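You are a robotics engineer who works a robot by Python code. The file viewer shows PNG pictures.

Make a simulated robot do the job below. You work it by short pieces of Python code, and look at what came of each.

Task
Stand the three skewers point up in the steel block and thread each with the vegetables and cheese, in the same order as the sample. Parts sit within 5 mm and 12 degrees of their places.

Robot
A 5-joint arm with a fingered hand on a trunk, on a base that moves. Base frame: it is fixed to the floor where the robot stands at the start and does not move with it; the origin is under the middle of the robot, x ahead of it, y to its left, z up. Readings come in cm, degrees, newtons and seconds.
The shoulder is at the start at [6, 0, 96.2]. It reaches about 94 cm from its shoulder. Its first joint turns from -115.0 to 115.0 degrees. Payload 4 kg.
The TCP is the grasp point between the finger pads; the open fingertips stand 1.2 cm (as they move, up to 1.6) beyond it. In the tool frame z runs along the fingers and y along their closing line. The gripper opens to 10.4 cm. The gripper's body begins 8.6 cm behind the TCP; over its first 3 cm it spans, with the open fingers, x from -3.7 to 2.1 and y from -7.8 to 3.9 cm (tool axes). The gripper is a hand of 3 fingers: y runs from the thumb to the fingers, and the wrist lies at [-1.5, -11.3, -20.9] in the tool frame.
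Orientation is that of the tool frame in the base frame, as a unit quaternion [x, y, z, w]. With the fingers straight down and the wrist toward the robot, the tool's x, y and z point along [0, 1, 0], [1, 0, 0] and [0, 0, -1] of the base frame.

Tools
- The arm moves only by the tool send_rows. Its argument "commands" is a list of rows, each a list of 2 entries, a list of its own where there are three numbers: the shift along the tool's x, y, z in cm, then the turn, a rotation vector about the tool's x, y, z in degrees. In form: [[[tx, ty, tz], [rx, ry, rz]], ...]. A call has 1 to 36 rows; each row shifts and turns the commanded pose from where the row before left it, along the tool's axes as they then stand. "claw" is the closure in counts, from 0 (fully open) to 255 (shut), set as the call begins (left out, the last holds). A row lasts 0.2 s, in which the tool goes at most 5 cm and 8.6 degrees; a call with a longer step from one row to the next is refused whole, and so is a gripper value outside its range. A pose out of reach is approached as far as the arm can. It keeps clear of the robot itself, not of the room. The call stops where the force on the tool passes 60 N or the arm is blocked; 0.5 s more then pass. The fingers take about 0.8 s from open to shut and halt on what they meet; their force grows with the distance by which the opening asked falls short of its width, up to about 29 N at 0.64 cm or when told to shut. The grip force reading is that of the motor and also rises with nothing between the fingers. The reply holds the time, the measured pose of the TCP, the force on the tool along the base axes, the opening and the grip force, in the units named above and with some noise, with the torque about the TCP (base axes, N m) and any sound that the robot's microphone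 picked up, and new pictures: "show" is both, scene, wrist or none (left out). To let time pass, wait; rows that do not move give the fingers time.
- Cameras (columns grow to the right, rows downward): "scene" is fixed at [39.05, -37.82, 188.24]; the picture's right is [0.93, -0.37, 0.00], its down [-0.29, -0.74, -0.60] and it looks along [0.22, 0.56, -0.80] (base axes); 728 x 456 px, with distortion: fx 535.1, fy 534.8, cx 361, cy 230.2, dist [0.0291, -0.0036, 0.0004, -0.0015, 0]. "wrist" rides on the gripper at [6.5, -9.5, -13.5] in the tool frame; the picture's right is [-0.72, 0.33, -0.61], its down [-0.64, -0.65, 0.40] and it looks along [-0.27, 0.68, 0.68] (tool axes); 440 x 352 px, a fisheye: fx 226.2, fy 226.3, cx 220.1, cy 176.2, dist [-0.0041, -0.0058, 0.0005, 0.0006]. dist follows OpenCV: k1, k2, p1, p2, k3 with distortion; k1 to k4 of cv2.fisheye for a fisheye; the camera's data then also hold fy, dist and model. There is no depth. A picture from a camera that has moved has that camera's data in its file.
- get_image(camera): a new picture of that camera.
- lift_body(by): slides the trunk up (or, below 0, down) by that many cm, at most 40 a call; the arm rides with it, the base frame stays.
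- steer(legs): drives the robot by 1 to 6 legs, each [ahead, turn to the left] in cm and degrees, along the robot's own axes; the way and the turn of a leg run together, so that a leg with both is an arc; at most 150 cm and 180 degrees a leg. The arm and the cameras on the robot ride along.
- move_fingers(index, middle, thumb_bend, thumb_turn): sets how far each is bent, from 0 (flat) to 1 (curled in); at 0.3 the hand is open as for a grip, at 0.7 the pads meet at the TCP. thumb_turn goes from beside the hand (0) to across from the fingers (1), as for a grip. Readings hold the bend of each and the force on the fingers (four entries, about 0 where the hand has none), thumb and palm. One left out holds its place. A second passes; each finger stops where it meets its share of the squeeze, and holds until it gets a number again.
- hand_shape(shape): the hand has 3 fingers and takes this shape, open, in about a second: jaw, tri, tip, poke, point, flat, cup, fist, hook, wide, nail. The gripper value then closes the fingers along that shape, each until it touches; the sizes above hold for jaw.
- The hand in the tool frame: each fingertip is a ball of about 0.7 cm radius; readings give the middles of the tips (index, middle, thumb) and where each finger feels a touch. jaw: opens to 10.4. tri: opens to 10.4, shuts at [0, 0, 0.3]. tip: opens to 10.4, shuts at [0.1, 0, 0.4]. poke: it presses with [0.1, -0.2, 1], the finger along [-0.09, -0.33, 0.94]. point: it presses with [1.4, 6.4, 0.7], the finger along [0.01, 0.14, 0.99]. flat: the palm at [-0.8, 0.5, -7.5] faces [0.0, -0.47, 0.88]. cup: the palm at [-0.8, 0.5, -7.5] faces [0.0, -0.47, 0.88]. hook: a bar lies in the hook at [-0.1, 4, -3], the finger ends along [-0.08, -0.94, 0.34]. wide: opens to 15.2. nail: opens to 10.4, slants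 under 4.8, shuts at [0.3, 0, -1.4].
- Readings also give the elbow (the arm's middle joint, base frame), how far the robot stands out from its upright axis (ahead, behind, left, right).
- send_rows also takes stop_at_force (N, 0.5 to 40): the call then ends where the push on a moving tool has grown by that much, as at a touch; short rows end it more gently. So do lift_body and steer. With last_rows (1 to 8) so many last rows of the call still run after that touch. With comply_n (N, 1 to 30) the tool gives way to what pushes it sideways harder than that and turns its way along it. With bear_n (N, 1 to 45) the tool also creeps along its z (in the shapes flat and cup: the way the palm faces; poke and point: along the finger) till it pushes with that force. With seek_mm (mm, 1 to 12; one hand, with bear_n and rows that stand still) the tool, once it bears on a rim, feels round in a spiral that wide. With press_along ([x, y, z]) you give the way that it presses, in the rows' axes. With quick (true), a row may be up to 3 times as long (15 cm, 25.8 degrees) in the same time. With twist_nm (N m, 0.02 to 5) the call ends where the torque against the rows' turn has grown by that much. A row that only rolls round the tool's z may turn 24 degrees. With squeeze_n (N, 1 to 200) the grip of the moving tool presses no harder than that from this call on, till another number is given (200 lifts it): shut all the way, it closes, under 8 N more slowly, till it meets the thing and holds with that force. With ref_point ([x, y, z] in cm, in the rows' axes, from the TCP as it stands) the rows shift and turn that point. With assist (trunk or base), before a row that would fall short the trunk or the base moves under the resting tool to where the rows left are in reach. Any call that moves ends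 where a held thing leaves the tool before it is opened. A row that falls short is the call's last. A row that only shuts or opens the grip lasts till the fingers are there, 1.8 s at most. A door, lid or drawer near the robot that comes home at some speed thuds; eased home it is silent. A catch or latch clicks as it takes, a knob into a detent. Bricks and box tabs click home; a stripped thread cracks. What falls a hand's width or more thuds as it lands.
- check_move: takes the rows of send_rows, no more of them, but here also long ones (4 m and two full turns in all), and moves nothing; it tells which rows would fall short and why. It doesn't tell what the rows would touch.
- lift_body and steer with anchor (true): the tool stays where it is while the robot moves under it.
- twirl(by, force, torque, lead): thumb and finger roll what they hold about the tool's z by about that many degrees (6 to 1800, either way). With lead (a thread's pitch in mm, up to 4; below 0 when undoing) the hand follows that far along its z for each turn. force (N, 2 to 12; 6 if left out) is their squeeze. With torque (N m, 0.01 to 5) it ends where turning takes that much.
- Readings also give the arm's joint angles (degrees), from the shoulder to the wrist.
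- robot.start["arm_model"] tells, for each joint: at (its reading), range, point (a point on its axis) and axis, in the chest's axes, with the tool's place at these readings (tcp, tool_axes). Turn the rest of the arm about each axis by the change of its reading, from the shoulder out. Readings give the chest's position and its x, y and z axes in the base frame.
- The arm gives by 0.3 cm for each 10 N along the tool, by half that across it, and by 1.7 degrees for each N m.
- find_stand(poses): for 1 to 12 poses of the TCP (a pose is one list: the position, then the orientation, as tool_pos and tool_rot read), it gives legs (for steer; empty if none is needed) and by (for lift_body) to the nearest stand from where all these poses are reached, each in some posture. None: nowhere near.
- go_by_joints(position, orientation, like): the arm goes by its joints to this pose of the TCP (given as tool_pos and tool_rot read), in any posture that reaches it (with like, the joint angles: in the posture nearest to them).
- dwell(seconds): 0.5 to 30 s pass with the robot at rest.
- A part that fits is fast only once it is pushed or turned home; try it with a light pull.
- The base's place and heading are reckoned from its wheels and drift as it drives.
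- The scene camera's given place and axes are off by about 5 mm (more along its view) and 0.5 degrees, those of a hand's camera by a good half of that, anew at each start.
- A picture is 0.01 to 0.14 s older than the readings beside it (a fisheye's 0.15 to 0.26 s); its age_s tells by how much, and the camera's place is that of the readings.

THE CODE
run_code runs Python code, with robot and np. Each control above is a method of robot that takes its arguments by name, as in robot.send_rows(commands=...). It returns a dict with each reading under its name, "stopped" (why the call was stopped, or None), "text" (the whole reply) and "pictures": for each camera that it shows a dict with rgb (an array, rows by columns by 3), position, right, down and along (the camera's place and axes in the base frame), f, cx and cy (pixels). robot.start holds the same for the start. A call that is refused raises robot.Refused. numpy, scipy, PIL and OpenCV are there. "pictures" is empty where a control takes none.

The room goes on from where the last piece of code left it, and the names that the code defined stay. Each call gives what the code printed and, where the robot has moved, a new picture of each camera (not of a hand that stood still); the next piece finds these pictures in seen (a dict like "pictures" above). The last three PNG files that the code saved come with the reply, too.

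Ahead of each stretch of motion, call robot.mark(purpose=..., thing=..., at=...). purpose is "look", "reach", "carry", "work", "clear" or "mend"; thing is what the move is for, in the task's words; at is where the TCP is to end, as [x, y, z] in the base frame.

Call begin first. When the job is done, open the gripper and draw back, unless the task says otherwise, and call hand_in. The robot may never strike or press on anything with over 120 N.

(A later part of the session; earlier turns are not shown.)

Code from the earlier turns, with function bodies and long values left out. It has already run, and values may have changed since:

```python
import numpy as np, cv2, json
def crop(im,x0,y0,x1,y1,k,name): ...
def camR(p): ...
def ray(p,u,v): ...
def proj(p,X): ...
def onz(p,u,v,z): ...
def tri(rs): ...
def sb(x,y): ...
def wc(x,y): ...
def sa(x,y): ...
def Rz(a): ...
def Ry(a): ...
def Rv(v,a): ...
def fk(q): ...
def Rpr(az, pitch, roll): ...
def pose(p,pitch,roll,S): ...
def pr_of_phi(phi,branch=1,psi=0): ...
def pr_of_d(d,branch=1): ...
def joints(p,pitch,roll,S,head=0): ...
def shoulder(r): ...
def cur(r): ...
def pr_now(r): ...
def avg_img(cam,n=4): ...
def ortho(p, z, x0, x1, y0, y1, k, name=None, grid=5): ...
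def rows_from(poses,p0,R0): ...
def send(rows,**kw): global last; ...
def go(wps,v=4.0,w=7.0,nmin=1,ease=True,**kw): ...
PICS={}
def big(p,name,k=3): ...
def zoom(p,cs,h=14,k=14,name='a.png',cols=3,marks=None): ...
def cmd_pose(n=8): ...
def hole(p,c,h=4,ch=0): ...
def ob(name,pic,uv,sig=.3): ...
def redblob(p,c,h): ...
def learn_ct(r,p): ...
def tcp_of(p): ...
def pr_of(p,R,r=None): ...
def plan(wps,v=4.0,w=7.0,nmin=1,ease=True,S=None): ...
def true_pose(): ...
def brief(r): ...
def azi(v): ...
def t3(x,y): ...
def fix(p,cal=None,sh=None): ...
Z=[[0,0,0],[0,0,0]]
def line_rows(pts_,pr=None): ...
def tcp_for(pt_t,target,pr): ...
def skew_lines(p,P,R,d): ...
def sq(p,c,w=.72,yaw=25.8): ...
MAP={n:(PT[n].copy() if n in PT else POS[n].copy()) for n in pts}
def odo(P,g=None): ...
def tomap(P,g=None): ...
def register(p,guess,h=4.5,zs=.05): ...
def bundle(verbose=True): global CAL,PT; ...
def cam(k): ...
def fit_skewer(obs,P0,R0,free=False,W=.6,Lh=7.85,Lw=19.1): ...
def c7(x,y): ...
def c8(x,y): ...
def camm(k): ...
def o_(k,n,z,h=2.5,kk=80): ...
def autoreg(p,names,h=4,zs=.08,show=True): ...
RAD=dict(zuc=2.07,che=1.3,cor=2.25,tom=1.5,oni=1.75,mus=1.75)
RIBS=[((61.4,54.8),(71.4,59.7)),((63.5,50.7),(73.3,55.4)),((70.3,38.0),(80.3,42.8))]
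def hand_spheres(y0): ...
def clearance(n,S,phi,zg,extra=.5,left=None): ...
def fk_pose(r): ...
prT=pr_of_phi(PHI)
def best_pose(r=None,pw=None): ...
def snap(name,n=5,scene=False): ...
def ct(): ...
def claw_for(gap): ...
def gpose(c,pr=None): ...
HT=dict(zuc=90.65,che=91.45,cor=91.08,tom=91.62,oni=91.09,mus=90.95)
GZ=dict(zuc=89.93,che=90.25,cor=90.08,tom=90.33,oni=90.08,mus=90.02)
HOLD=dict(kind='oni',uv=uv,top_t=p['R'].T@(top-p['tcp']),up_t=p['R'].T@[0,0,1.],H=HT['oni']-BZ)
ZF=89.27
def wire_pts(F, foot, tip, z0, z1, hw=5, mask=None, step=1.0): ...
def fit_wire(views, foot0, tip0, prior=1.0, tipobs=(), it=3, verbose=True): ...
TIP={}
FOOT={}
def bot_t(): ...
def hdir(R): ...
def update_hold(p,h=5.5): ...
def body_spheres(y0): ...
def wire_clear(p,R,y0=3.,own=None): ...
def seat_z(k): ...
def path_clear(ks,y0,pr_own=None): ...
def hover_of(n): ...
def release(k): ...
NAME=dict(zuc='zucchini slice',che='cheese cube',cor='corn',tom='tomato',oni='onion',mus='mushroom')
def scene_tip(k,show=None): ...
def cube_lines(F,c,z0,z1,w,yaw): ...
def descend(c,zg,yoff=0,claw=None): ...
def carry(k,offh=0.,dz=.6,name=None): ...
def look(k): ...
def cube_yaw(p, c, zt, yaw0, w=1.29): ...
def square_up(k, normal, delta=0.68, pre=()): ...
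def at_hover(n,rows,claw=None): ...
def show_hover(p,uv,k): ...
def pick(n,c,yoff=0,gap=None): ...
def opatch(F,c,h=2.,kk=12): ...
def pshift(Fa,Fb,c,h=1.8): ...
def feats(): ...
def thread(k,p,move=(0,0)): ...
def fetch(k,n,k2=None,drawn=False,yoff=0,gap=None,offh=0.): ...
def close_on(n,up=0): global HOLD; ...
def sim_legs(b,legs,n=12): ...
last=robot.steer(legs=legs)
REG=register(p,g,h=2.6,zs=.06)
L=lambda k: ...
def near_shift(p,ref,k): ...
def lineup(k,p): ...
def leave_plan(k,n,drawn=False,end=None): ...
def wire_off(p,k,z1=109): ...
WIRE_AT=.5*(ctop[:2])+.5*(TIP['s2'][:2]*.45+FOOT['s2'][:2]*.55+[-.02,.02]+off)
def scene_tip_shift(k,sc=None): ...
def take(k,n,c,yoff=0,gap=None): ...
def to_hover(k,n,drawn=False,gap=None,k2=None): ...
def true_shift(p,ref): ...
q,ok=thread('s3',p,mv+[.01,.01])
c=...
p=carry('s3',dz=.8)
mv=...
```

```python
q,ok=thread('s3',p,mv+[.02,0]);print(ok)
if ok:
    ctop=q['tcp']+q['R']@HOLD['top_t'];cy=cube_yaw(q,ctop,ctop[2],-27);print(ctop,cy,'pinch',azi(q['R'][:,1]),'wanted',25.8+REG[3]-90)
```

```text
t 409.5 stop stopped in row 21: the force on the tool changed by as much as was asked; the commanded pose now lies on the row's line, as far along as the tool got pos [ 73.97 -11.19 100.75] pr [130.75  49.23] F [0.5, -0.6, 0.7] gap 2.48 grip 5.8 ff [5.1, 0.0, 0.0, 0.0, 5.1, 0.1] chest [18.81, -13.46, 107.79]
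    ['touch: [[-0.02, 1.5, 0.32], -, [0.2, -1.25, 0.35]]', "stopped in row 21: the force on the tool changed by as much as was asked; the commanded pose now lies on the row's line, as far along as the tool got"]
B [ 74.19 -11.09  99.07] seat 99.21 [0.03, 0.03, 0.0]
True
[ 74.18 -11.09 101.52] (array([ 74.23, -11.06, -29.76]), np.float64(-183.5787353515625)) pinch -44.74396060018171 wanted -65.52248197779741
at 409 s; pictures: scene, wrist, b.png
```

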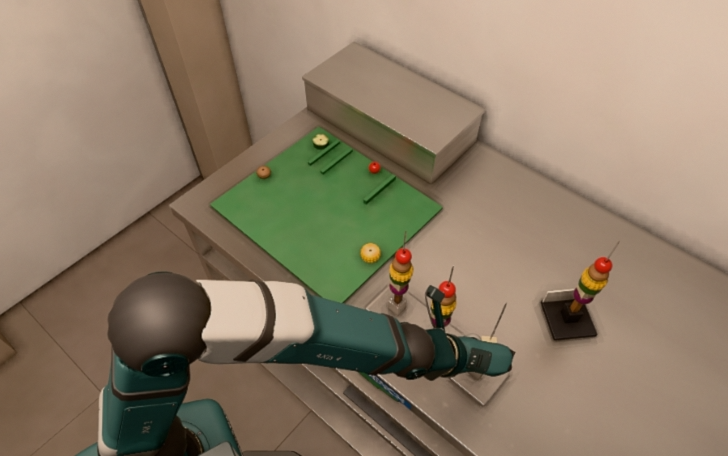

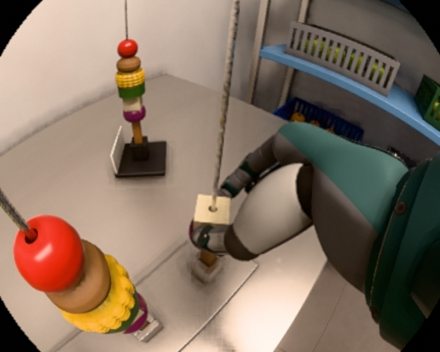

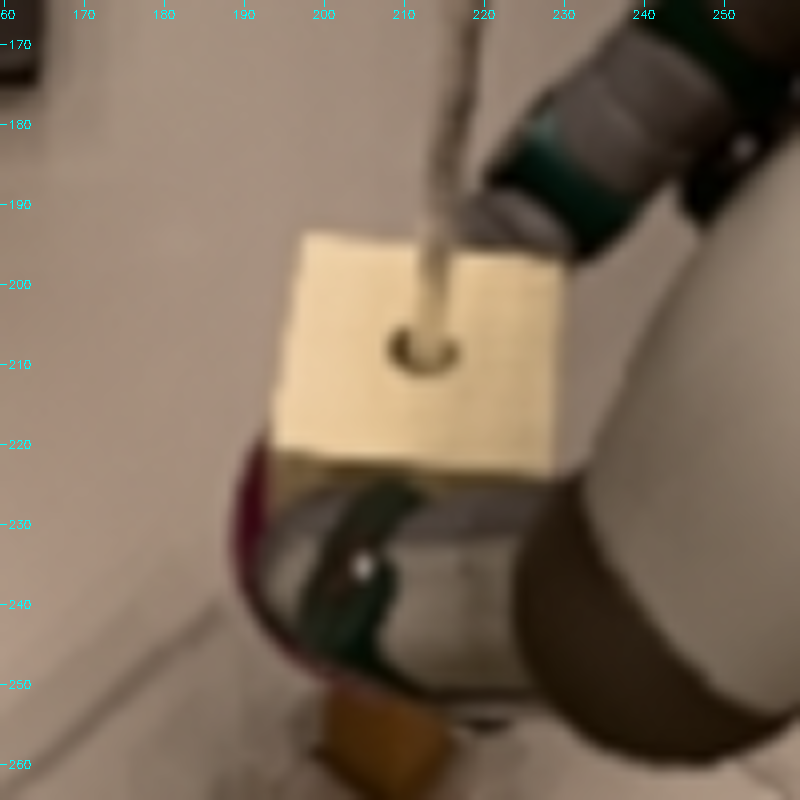

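```python
def square_up2(a0,a,delta=.58):
    pc,Rc=cmd_pose();pb,Rb=best_pose();yv=Rb[:,1]*[1,1,0];yv/=np.linalg.norm(yv);hv=hdir(Rb);T=np.array(last['fingertips'])
    ball=pb+Rb@T[0];c=np.r_[WIRE_AT,ball[2]];b0=np.array([(ball-c)@yv,(ball-c)@hv])
    def on(a,d,u): a=np.radians(a);return d*np.array([np.cos(a),-np.sin(a)])+u*np.array([-np.sin(a),-np.cos(a)])
    way=np.array([b0,on(a0,2.15,.8),on(a0,2.1-delta,.88),on(a0+(a-a0)*.4,2-delta,1.02),on(a0+(a-a0)*.75,2-delta,1.15),on(a,2-delta,1.3),on(a,2.15-delta,2.5)])
    sarc=np.r_[0,np.cumsum(np.linalg.norm(np.diff(way,axis=0),axis=1))]
    ss=np.linspace(0,sarc[-1],int(np.ceil(sarc[-1]/.4))+1)[1:];Wy=np.c_[np.interp(ss,sarc,way[:,0]),np.interp(ss,sarc,way[:,1])]-b0;print(way.round(2).tolist())
    P=[pc+w[0]*yv+w[1]*hv for w in Wy];print('clearance to s2',min(wire_clear(x,Rc,last['finger_gap']/2+.7,'s3')['s2'] for x in P))
    return send(line_rows(P,prT)+[Z],stop_at_force=2)
WIRE_AT=np.array([74.12,-11.12]);yaz=azi(q['R'][:,1])
release('s3')
robot.mark(purpose='work',thing=NAME['che'],at=(q['tcp']-3*hdir(q['R'])-2*q['R'][:,1]).round(1).tolist())
r=square_up2(-(cy[0][2]-yaz),-((25.8+REG[3]-90)-yaz),.6)
n=snap('n_che1',6);print(cube_yaw(n,np.r_[TIP['s3'][:2],101.55],101.55,-65),'wanted',25.8+REG[3]-90)
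zoom(n,[proj(fix(n),np.r_[TIP['s3'][:2],101.])],h=45,k=8,name='a.png',cols=1);None
```

```text
t 410.6 stop None pos [ 73.99 -11.19 100.72] pr [130.75  49.22] F [-0.1, -0.5, -1.0] gap 4.17 grip 0.0 ff [0.1, 0.0, 0.0, 0.0, 0.0, 0.0] chest [18.82, -13.46, 107.79]
    ['mean force: [-0.02, -0.25, 0.19]']
[[2.75, 0.2], [2.28, -0.22], [1.68, -0.46], [1.41, -1.0], [1.13, -1.41], [0.85, -1.71], [0.56, -2.89]]
clearance to s2 3.6
t 413.2 stop None pos [ 70.37 -11.77 100.83] pr [130.55  49.24] F [-0.6, 0.4, 1.2] gap 4.27 grip 0.1 ff [0.1, 0.0, 0.0, 0.1, 0.0, 0.1] chest [18.81, -13.46, 107.79]
(array([ 74.  , -10.91, -62.97]), np.float64(-185.39508056640625)) wanted -65.52248197779741
at 413 s; pictures: scene, wrist, a.png
```

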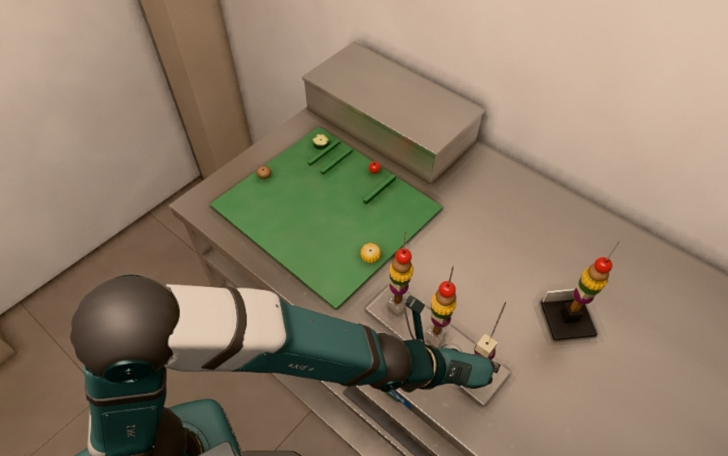

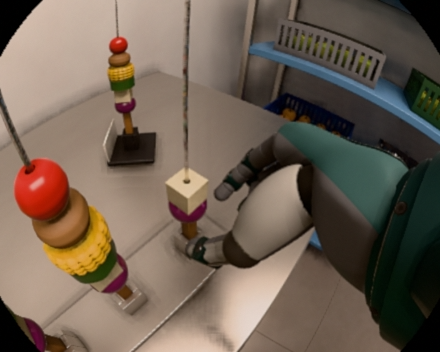

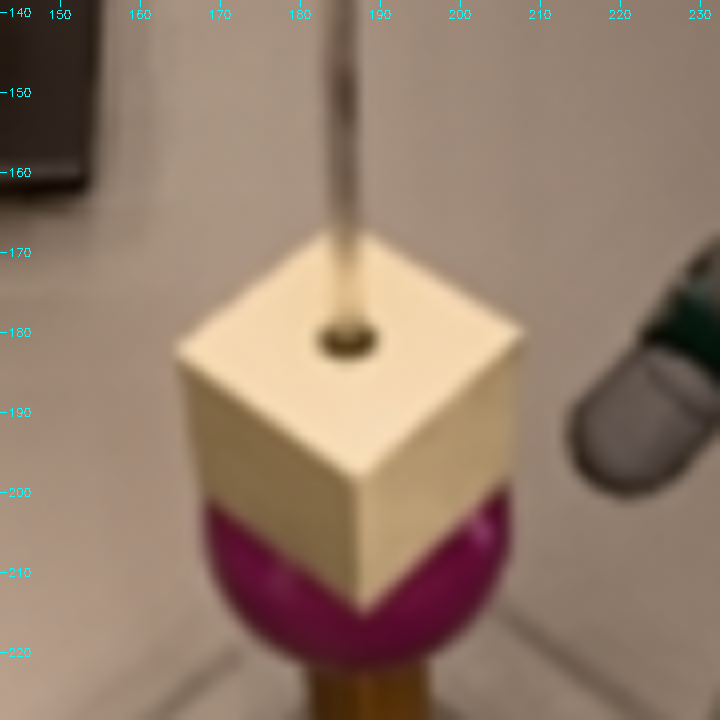

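```python
p,c=to_hover('s3','zuc1',drawn=True)
ft,tp=fit_wire([(fix(PICS['n_che1']),102.5,114,5,None),(cam('sc'),104,115.3,4,None)],FOOT['s3'],TIP['s3'],prior=.5)
```

```text
(120.0, 5, 3.0) clear [0.6 2.1 2.1 2.1 2.1 2.1] [2.6 2.9 2. ] rows 24 every row is in reach
t 418.7 stop None pos [68.24 58.61 93.46] pr [130.81  49.29] F [0.1, 0.1, 0.1] gap 5.17 grip 0.1 ff [0.1, 0.0, 0.1, 0.0, 0.1, 0.1] chest [18.81, -13.46, 107.79]
    ['mean force: [0.32, 0.42, 0.32]']
hole [208.37 230.88] [68.22 58.93 90.65] map [68.18 58.8  90.67]
scene wire offsets px: n 34 upper -0.3 lower -0.16
tip shift px [ 0.39 -0.38] cm [0.09 0.03] rms 0.14
yaz 14 reach 66.0 rib0 0.69 box 1.70
wire: foot [ 74.14 -11.03] tip [ 74.25 -10.89] n [148, 36] rms px 0.13
at 419 s; pictures: scene, wrist, a.png
```

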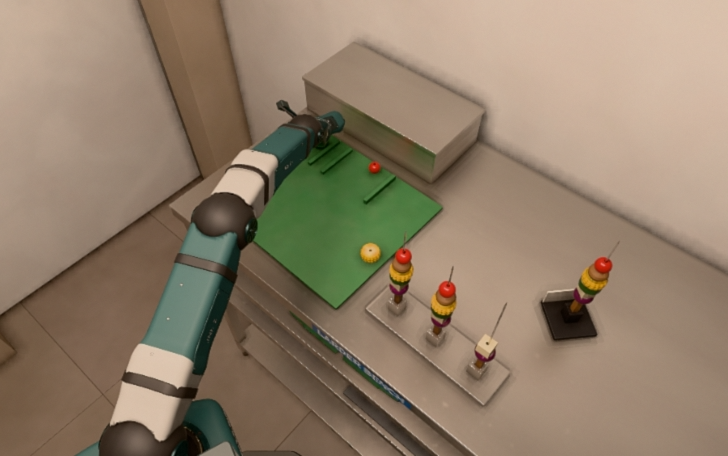

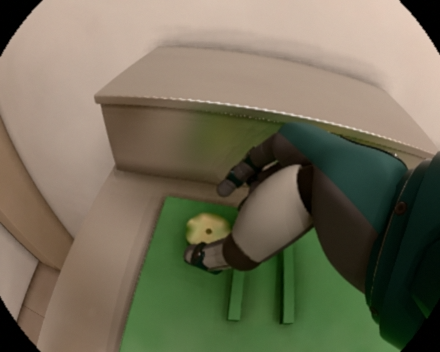

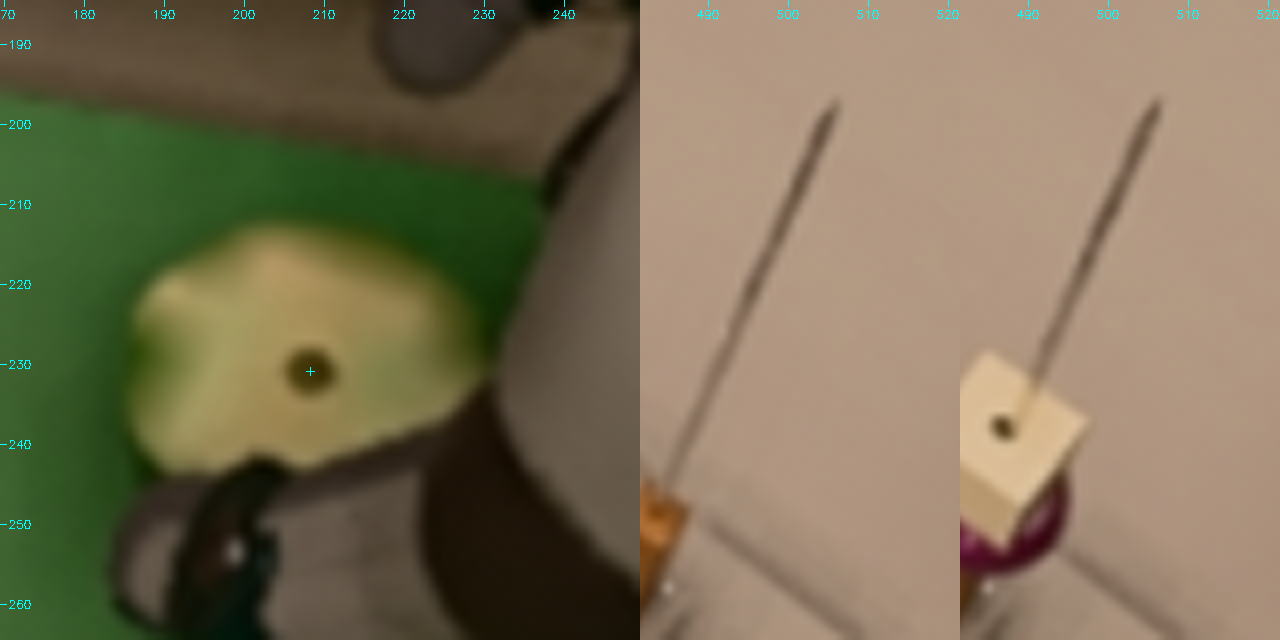

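```python
TIP0_3=TIP['s3'].copy();TIP['s3']=np.array([74.17,-11.05,116.17]);FOOT['s3']=np.array([74.13,-11.07,ZF])
p,mv=take('s3','zuc1',c)
```

```text
t 420.6 stop None pos [68.32 58.72 90.31] pr [130.91  49.32] F [-0.1, -0.1, -0.8] gap 5.17 grip 0.1 ff [0.0, 0.1, 0.0, 0.1, 0.0, 0.0] chest [18.82, -13.44, 107.79]
t 422.1 stop None pos [68.33 58.72 90.32] pr [130.89  49.32] F [-0.2, 0.6, 0.1] gap 3.58 grip 5.7 ff [5.4, 0.1, 0.1, 0.0, 5.3, 0.0] chest [18.82, -13.45, 107.79]
    ['mean force: [0.15, 0.02, -0.32]', 'touch: [[-0.14, 1.99, 0.38], -, [-0.07, -2.14, 0.36]]']
hole [212.53 213.9 ] top in tool [ 0.28 -0.1  -0.27] bottom [-0.67 -0.1   1.08] tips [-0.03  2.47  0.44] [-0.04 -2.63  0.36] mid [-0.04 -0.08  0.4 ]
bulge 0 clear 2.6 2.3 rows 21
t 427.1 stop None pos [ 74.1  -11.22 118.13] pr [130.89  49.32] F [-0.3, 0.2, 0.1] gap 3.53 grip 5.9 ff [5.2, 0.1, 0.1, 0.0, 5.2, 0.1] chest [18.81, -13.46, 107.79]
    ['mean force: [0.05, -0.13, -0.45]', 'touch: [[-0.09, 2.09, 0.41], -, [-0.01, -2.06, 0.3]]']
hole moved [0.17 0.07] top in tool [ 0.27 -0.1  -0.28]
B [ 74.08 -11.16 116.85] tip-B [ 0.09  0.11 -0.68] along h 0.14 y -0.01
{'sample': [-0.16, -0.03], 'sbase2': [-0.05, -0.03]}
neighbour tomato shift [ 0.   -0.07] rms 0.21
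B reading [ 74.08 -11.16] by picture [ 74.08 -11.09] commanded [ 74.13 -11.09] tip [ 74.17 -11.05]
move [0.07 0.04]
neighbour tomato shift [ 0.   -0.07] rms 0.21
wrist wire offset px (+ = left of the line?) -0.04 n 13 z 102.5 107.8 u seen-pred -0.04
at 427 s; pictures: scene, wrist, b.png, a.png
```

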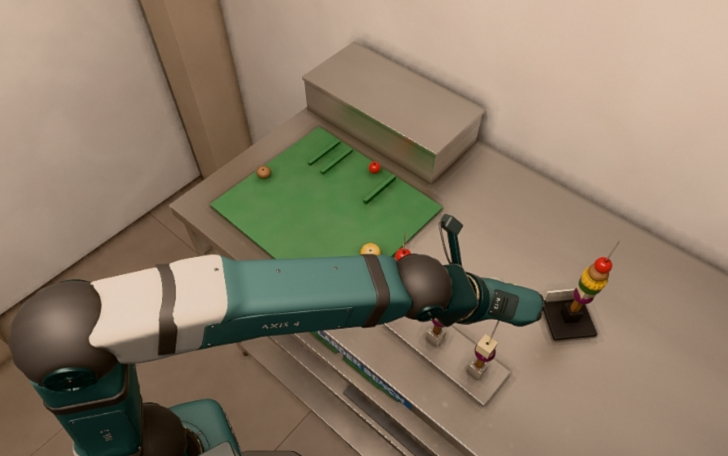

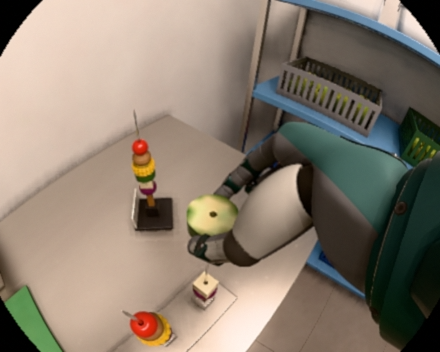

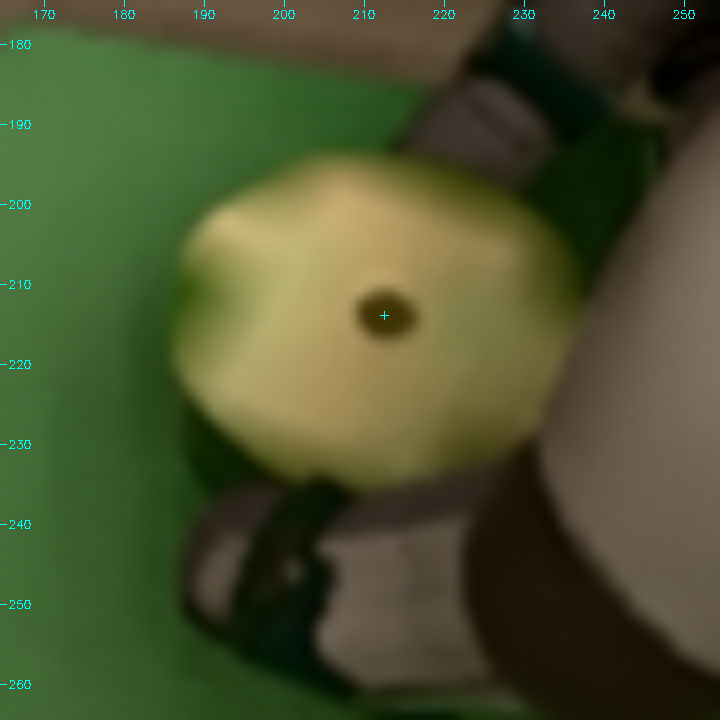

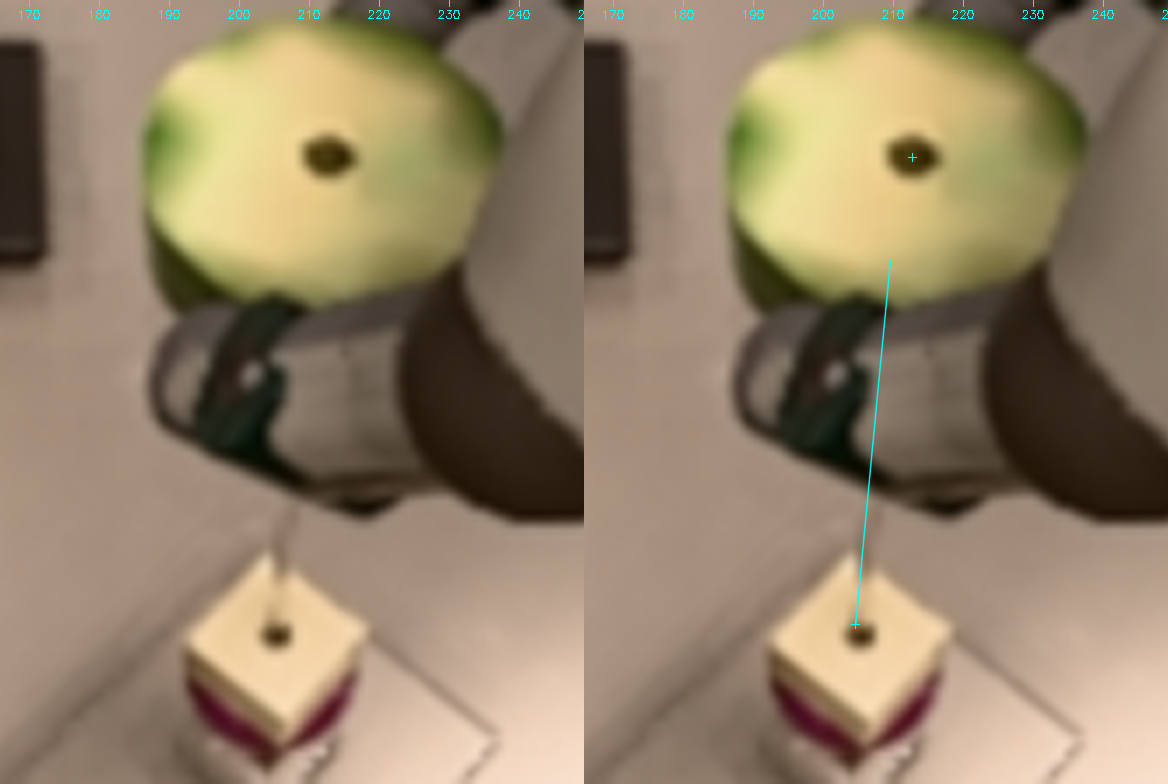

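```python
c_=odo(MAP['cor2'])
for z in (90.1,93.1,97,101,105): 
    p_,R_,_=pose(gpose((c_[0],c_[1],z)),*prT,shoulder(last));print(z,wire_clear(p_,R_,3.6))
q,ok=thread('s3',p,mv-[.02,.02]);print(ok)
if ok: p,c=to_hover('s3','cor2')
```

```text
90.1 {'s1': 3.5, 's2': 12.9, 's3': 22.7}
93.1 {'s1': 3.5, 's2': 12.9, 's3': 22.9}
97 {'s1': 3.5, 's2': 12.9, 's3': 23.2}
101 {'s1': 3.6, 's2': 13.1, 's3': 23.9}
105 {'s1': 4.4, 's2': 13.5, 's3': 24.9}
t 435.7 stop stopped in row 21: the force on the tool changed by as much as was asked; the commanded pose now lies on the row's line, as far along as the tool got pos [ 74.29 -11.09 102.77] pr [130.8   49.43] F [0.1, -0.1, 1.5] gap 3.62 grip 6.1 ff [5.5, 0.1, 0.0, 0.0, 5.4, 0.0] chest [18.81, -13.46, 107.79]
    ['touch: [[-0.09, 2.1, 0.35], -, [0.04, -2.07, 0.31]]', "stopped in row 21: the force on the tool changed by as much as was asked; the commanded pose now lies on the row's line, as far along as the tool got"]
B [ 74.24 -10.99 101.51] seat 101.66 [0.02, 0.02, -0.05]
True
t 437.2 stop None pos [ 74.3  -11.08 102.74] pr [130.83  49.45] F [0.8, 0.2, 0.8] gap 5.76 grip 0.0 ff [0.0, 0.0, 0.0, 0.0, 0.1, 0.1] chest [18.82, -13.46, 107.79]
    ['mean force: [-0.03, -0.16, 0.34]']
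(120.0, 9, 3.0) clear [1.2 2.1 2.1 2.1 2.1 2.4] [1.6 3.  2.1] rows 18 every row is in reach
t 441.3 stop None pos [66.09 21.26 93.26] pr [131.11  49.47] F [-0.4, -0.9, -0.2] gap 5.81 grip 0.1 ff [0.1, 0.0, 0.0, 0.0, 0.0, 0.0] chest [18.81, -13.46, 107.79]
    ['mean force: [0.22, 0.17, -0.53]']
hole [208.09 230.45] [66.04 21.59 91.08] map [66.06 21.5  91.09]
scene wire offsets px: n 27 upper -0.5 lower -0.45
tip shift px [ 0.14 -0.05] cm [ 0.02 -0.  ] rms 0.13
yaz -9 reach 38.9 rib2 14.05 box 20.49
at 441 s; pictures: scene, wrist, b.png, a.png
```

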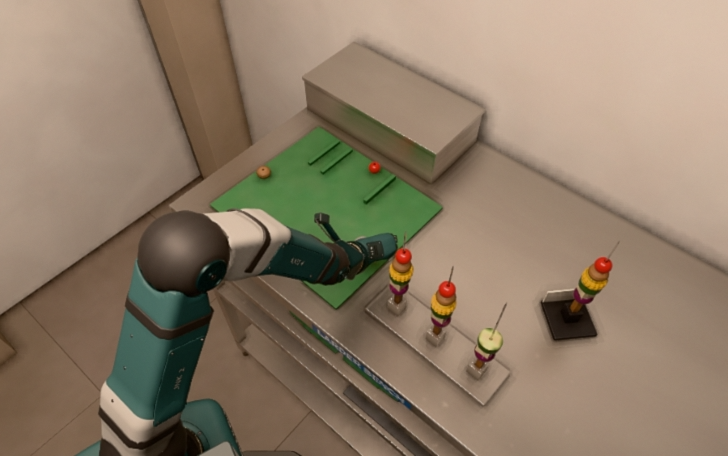

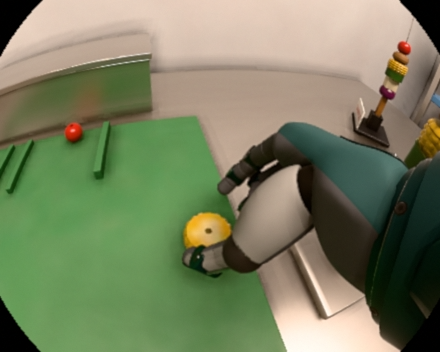

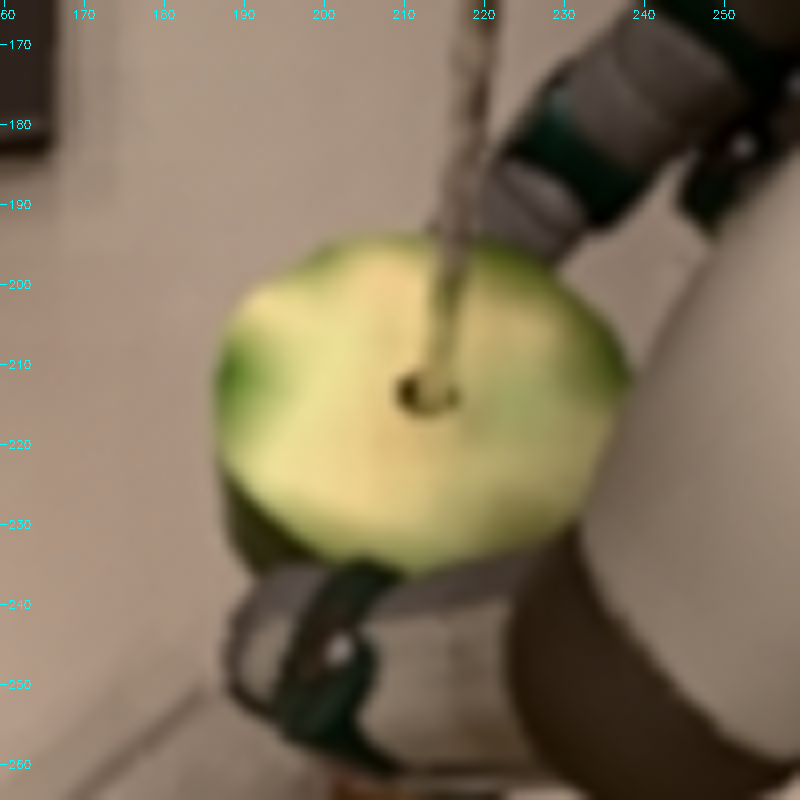

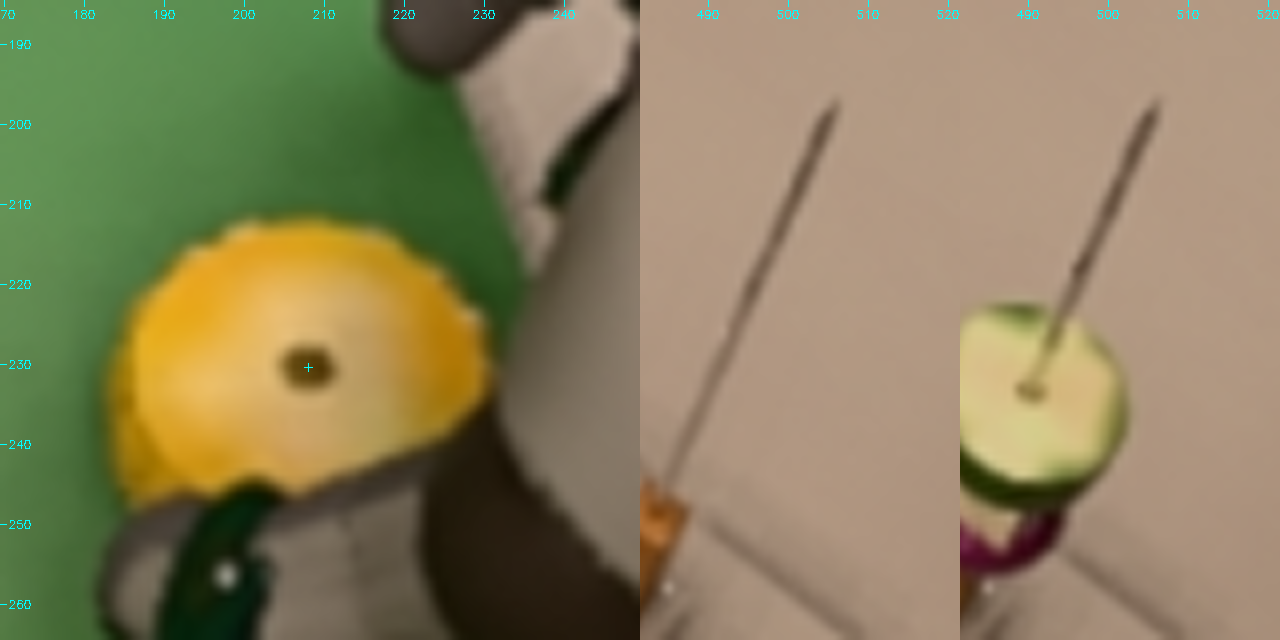

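```python
TIP['s3']=np.array([74.10,-11.09,116.17]);FOOT['s3']=np.array([74.09,-11.09,ZF])
def carry_steep(k,dz=.8):
    B=bot_t()+[0,.04,0];pb,Rb=best_pose();Q,R=tcp_for(B,TIP[k]+[0,0,dz],prT);d=(pb-Q)*[1,1,0];L=np.linalg.norm(d);d/=L;b=pb*[1,1,0]
    for a1,a2 in ((2,6),(1,4.5),(0,3)):
        rows,ks=plan([(pb+[0,0,3.5],*prT),(b-d*a1+[0,0,112],*prT),(b-d*a2+[0,0,119],*prT),(Q*[1,1,0]+d*18+[0,0,120.3],*prT),(Q*[1,1,0]+d*9+[0,0,120.2],*prT),(Q+d*1.5+[0,0,.8],*prT),(Q,*prT)],v=4.3)
        cl=path_clear(ks[:-1],RAD[HOLD['kind']]+.7).min();pcs=[np.hypot(max(np.linalg.norm(q[:2]-TIP[j][:2])-2.4,0),max(q[2]-1.5-TIP[j][2],0)) for q in ks[:-2] for j in TIP]
        if cl>2 and min(pcs)>1.5: break
    chk=robot.check_move(commands=rows)['text'];print(a1,a2,'clear',cl,round(min(pcs),1),len(rows),chk.split('\n')[0])
    if 'every row' not in chk or cl<=1.5: print(chk,ks[:,:3]);return None
    robot.mark(purpose='carry',thing=NAME[HOLD['kind']],at=[round(float(TIP[k][0]),1),round(float(TIP[k][1]),1),round(seat_z(k)+1.4,1)])
    send(rows+[Z,Z]);return look(k)
p=pick('cor2',c)
if p is not None:
    p=carry_steep('s3')
    if p is not None: mv=lineup('s3',p);print('move',mv);wire_off(p,'s3',111)
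```

```text
t 443.1 stop None pos [66.01 21.58 90.3 ] pr [130.84  49.54] F [0.2, -1.1, 0.0] gap 5.7 grip 0.1 ff [0.0, 0.0, 0.1, 0.0, 0.1, 0.0] chest [18.82, -13.45, 107.79]
t 444.6 stop None pos [66.   21.56 90.28] pr [130.87  49.53] F [0.0, 0.4, -0.1] gap 4.09 grip 5.7 ff [4.9, 0.0, 0.1, 0.0, 4.9, 0.0] chest [18.82, -13.45, 107.79]
    ['mean force: [0.07, 0.01, 0.09]', 'touch: [[0.12, 2.08, 0.43], -, [0.05, -2.21, 0.26]]']
hole [212.06 211.96] top in tool [ 0.56 -0.27 -0.65] bottom [-0.63 -0.27  1.05] tips [-0.01  2.67  0.37] [ 0.06 -2.9   0.33] mid [ 0.02 -0.11  0.35]
2 6 clear 2.5 2.5 15 every row is in reach
t 448.1 stop None pos [ 74.3  -11.2  118.09] pr [130.92  49.49] F [-0.5, -0.2, -0.8] gap 4.0 grip 6.2 ff [4.9, 0.0, 0.0, 0.0, 4.9, 0.1] chest [18.82, -13.46, 107.79]
    ['mean force: [-0.07, -0.5, -0.63]', 'touch: [[-0.05, 2.09, 0.42], -, [-0.06, -2.29, 0.37]]']
hole moved [ 0.65 -0.11] top in tool [ 0.53 -0.24 -0.68]
B [ 74.25 -10.94 116.83] tip-B [-0.15 -0.15 -0.66] along h -0.21 y 0.00
{'sample': [-0.06, -0.05], 'sbase2': [0.11, 0.02]}
neighbour tomato shift [ 0.09 -0.  ] rms 0.23
B reading [ 74.25 -10.94] by picture [ 74.15 -10.94] commanded [ 74.1  -11.11] tip [ 74.1  -11.09]
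move [-0.04 -0.09]
neighbour tomato shift [ 0.09 -0.  ] rms 0.23
wrist wire offset px (+ = left of the line?) 0.21 n 7 z 104.1 108.4 u seen-pred 0.21
at 448 s; pictures: scene, wrist, b.png, a.png
```

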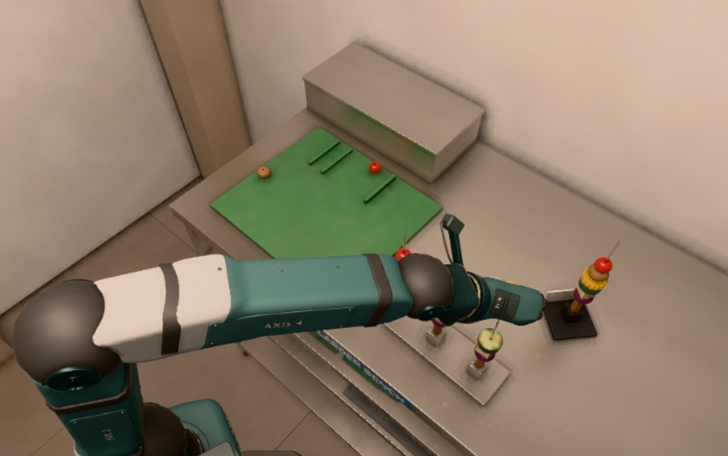

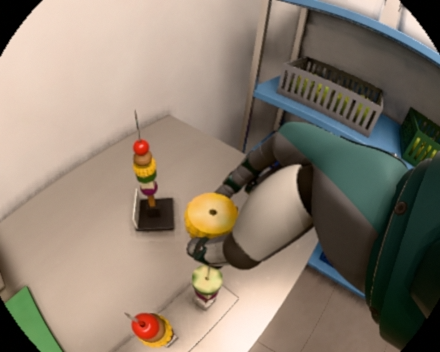

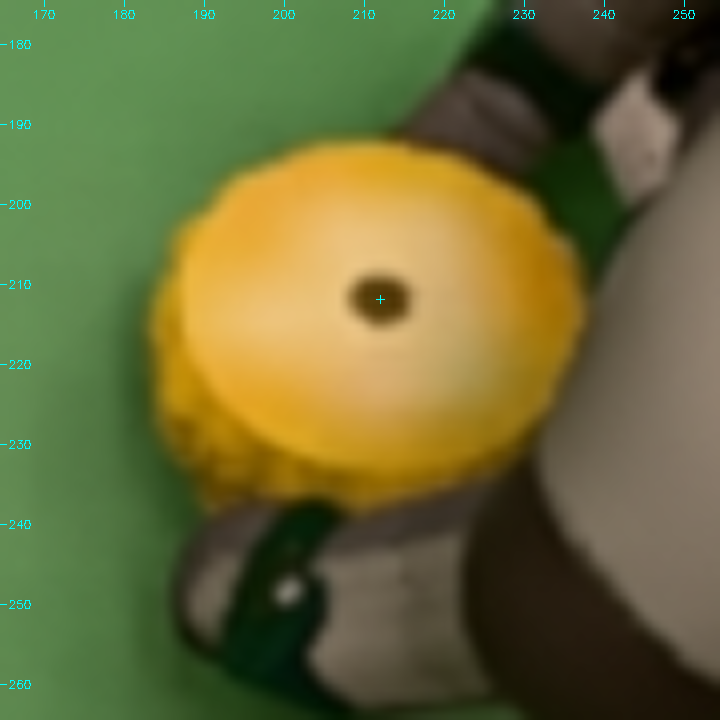

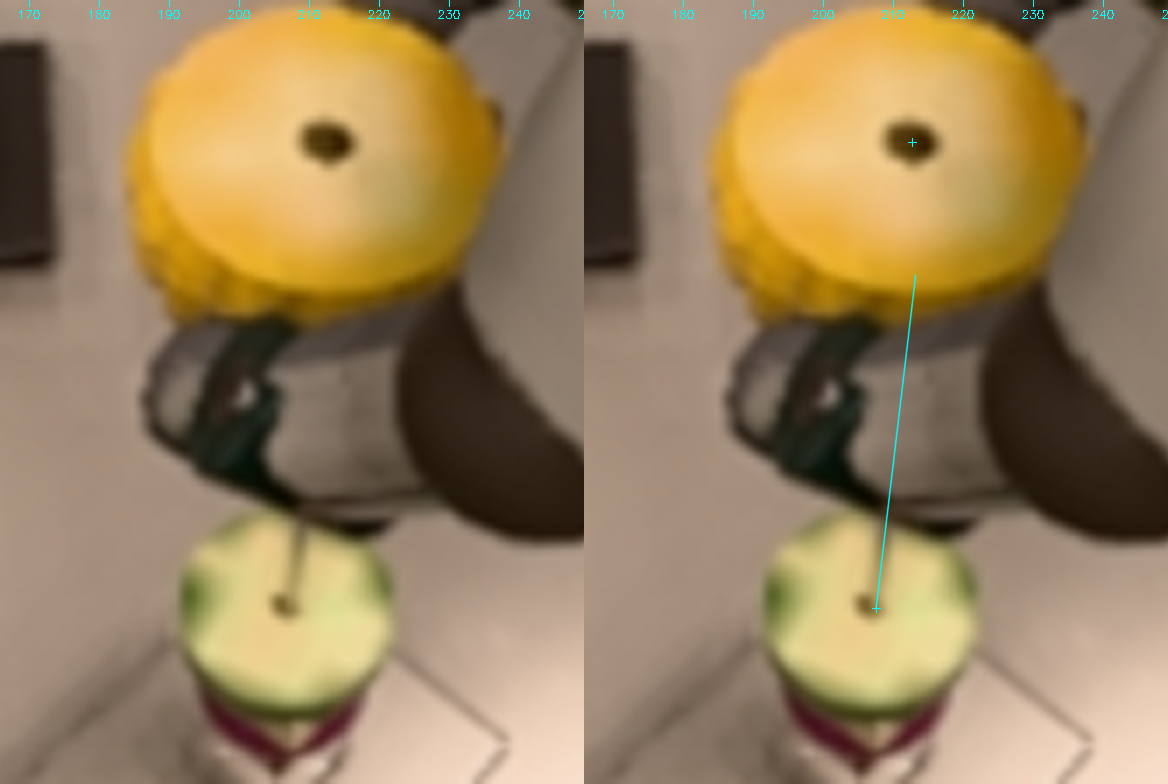

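```python
q,ok=thread('s3',p,mv-[.03,.03]);print(ok)
if ok: p,c=to_hover('s3','mus1')
```

```text
t 456.0 stop stopped in row 21: the force on the tool changed by as much as was asked; the commanded pose now lies on the row's line, as far along as the tool got pos [ 74.14 -11.33 104.51] pr [130.9   49.46] F [-0.4, -0.7, 1.7] gap 3.96 grip 5.9 ff [5.3, 0.0, 0.1, 0.0, 5.6, 0.0] chest [18.8, -13.46, 107.79]
    ['touch: [[0.11, 2.11, 0.43], -, [-0.09, -2.32, 0.36]]', "stopped in row 21: the force on the tool changed by as much as was asked; the commanded pose now lies on the row's line, as far along as the tool got"]
B [ 74.12 -11.13 103.18] seat 103.31 [0.04, 0.03, -0.03]
True
t 457.3 stop None pos [ 74.15 -11.33 104.47] pr [130.89  49.43] F [0.3, -0.1, 0.3] gap 6.01 grip 0.1 ff [0.1, 0.0, 0.0, 0.0, 0.0, 0.0] chest [18.81, -13.46, 107.79]
    ['mean force: [-0.19, 0.2, 0.6]']
(120.0, 5, 3.0) clear [0.8 2.3 2.3 2.3 2.5 2.6] [2.2 3.  2.3] rows 23 every row is in reach
t 462.5 stop None pos [51.51 54.12 93.21] pr [130.87  49.16] F [0.1, -0.3, 1.0] gap 6.01 grip 0.0 ff [0.0, 0.0, 0.0, 0.1, 0.0, 0.0] chest [18.81, -13.45, 107.79]
    ['mean force: [0.0, 0.31, 0.08]']
hole [210.99 229.37] [51.53 54.19 90.95] map [51.39 54.08 90.96]
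scene wire offsets px: n 25 upper -0.56 lower -0.48
tip shift px [ 0.1  -0.13] cm [0.03 0.01] rms 0.08
yaz 23 reach 52.9 rib0 5.75 rib1 8.38
at 463 s; pictures: scene, wrist, b.png, a.png
```

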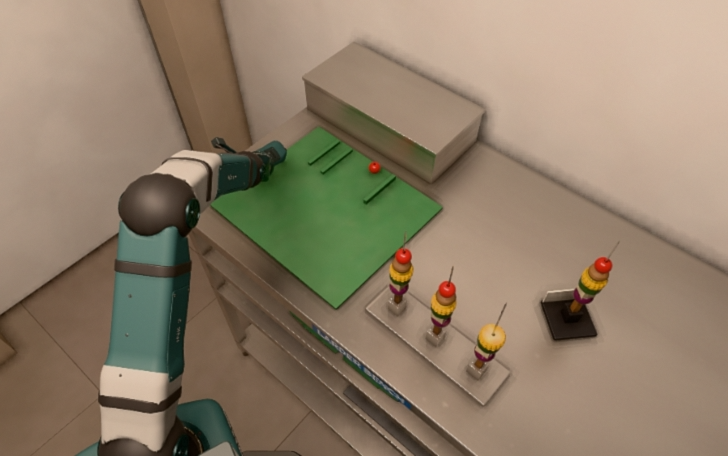

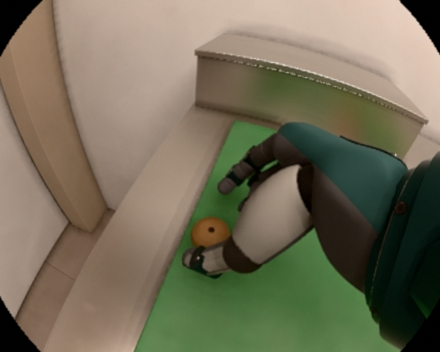

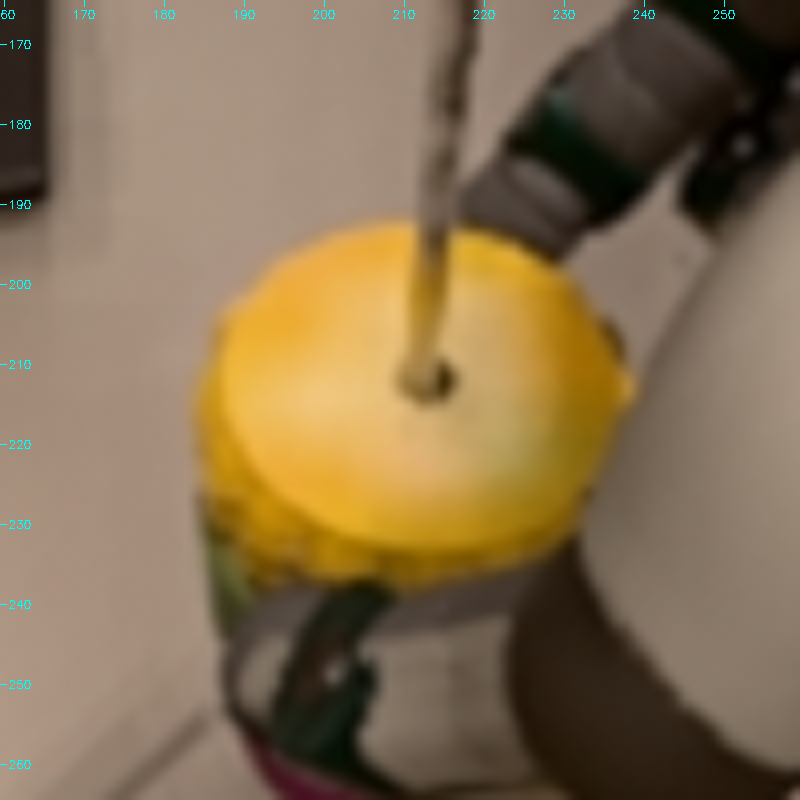

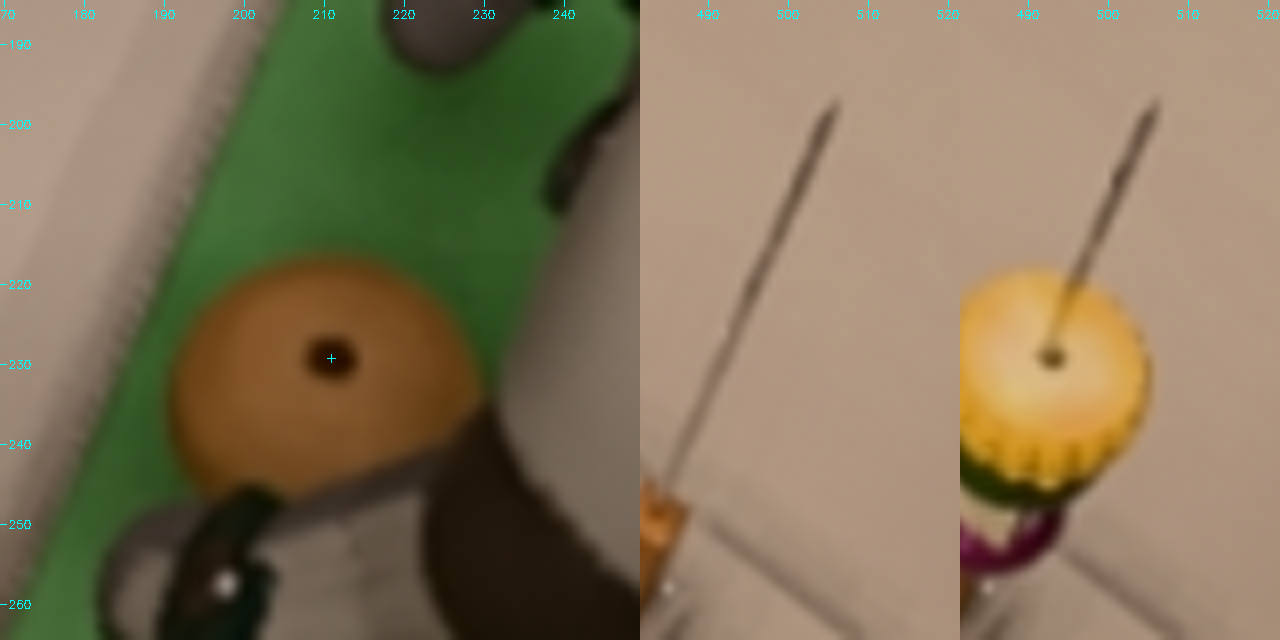

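```python
p,mv=take('s3','mus1',c)
```

```text
t 464.3 stop None pos [51.64 54.09 90.36] pr [130.9   49.15] F [0.1, 0.4, 0.2] gap 4.72 grip 0.2 ff [0.1, 0.0, 0.0, 0.0, 0.0, 0.0] chest [18.81, -13.45, 107.79]
t 465.8 stop None pos [51.64 54.09 90.37] pr [130.88  49.15] F [0.8, 0.7, 1.2] gap 3.06 grip 6.1 ff [5.2, 0.0, 0.0, 0.1, 5.0, 0.0] chest [18.81, -13.45, 107.79]
    ['mean force: [0.1, 0.34, 0.47]', 'touch: [[0.0, 1.73, 0.53], -, [-0.06, -1.75, 0.36]]']
hole [210.87 210.82] top in tool [ 0.56 -0.04 -0.35] bottom [-0.56 -0.04  1.25] tips [-0.01  2.25  0.41] [ 0.07 -2.29  0.3 ] mid [ 0.03 -0.02  0.35]
bulge 0 clear 2.2 2.0 rows 21
t 470.7 stop None pos [ 74.07 -11.15 118.47] pr [130.88  49.63] F [0.0, -0.2, -0.7] gap 3.07 grip 5.6 ff [4.8, 0.0, 0.1, 0.0, 5.0, 0.0] chest [18.82, -13.46, 107.79]
    ['mean force: [-0.17, -0.3, -0.31]', 'touch: [[0.06, 1.82, 0.54], -, [-0.14, -1.8, 0.36]]']
hole moved [-0.03  0.95] top in tool [ 0.53 -0.12 -0.37]
B [ 74.18 -10.9  117.05] tip-B [-0.08 -0.19 -0.88] along h -0.19 y 0.08
{'sample': [0.08, -0.02], 'sbase2': [0.14, 0.01]}
neighbour tomato shift [0.13 0.  ] rms 0.21
B reading [ 74.18 -10.9 ] by picture [ 74.05 -10.9 ] commanded [ 73.99 -11.03] tip [ 74.1  -11.09]
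move [ 0.07 -0.14]
neighbour tomato shift [0.13 0.  ] rms 0.21
wire not seen
at 471 s; pictures: scene, wrist, b.png, a.png
```

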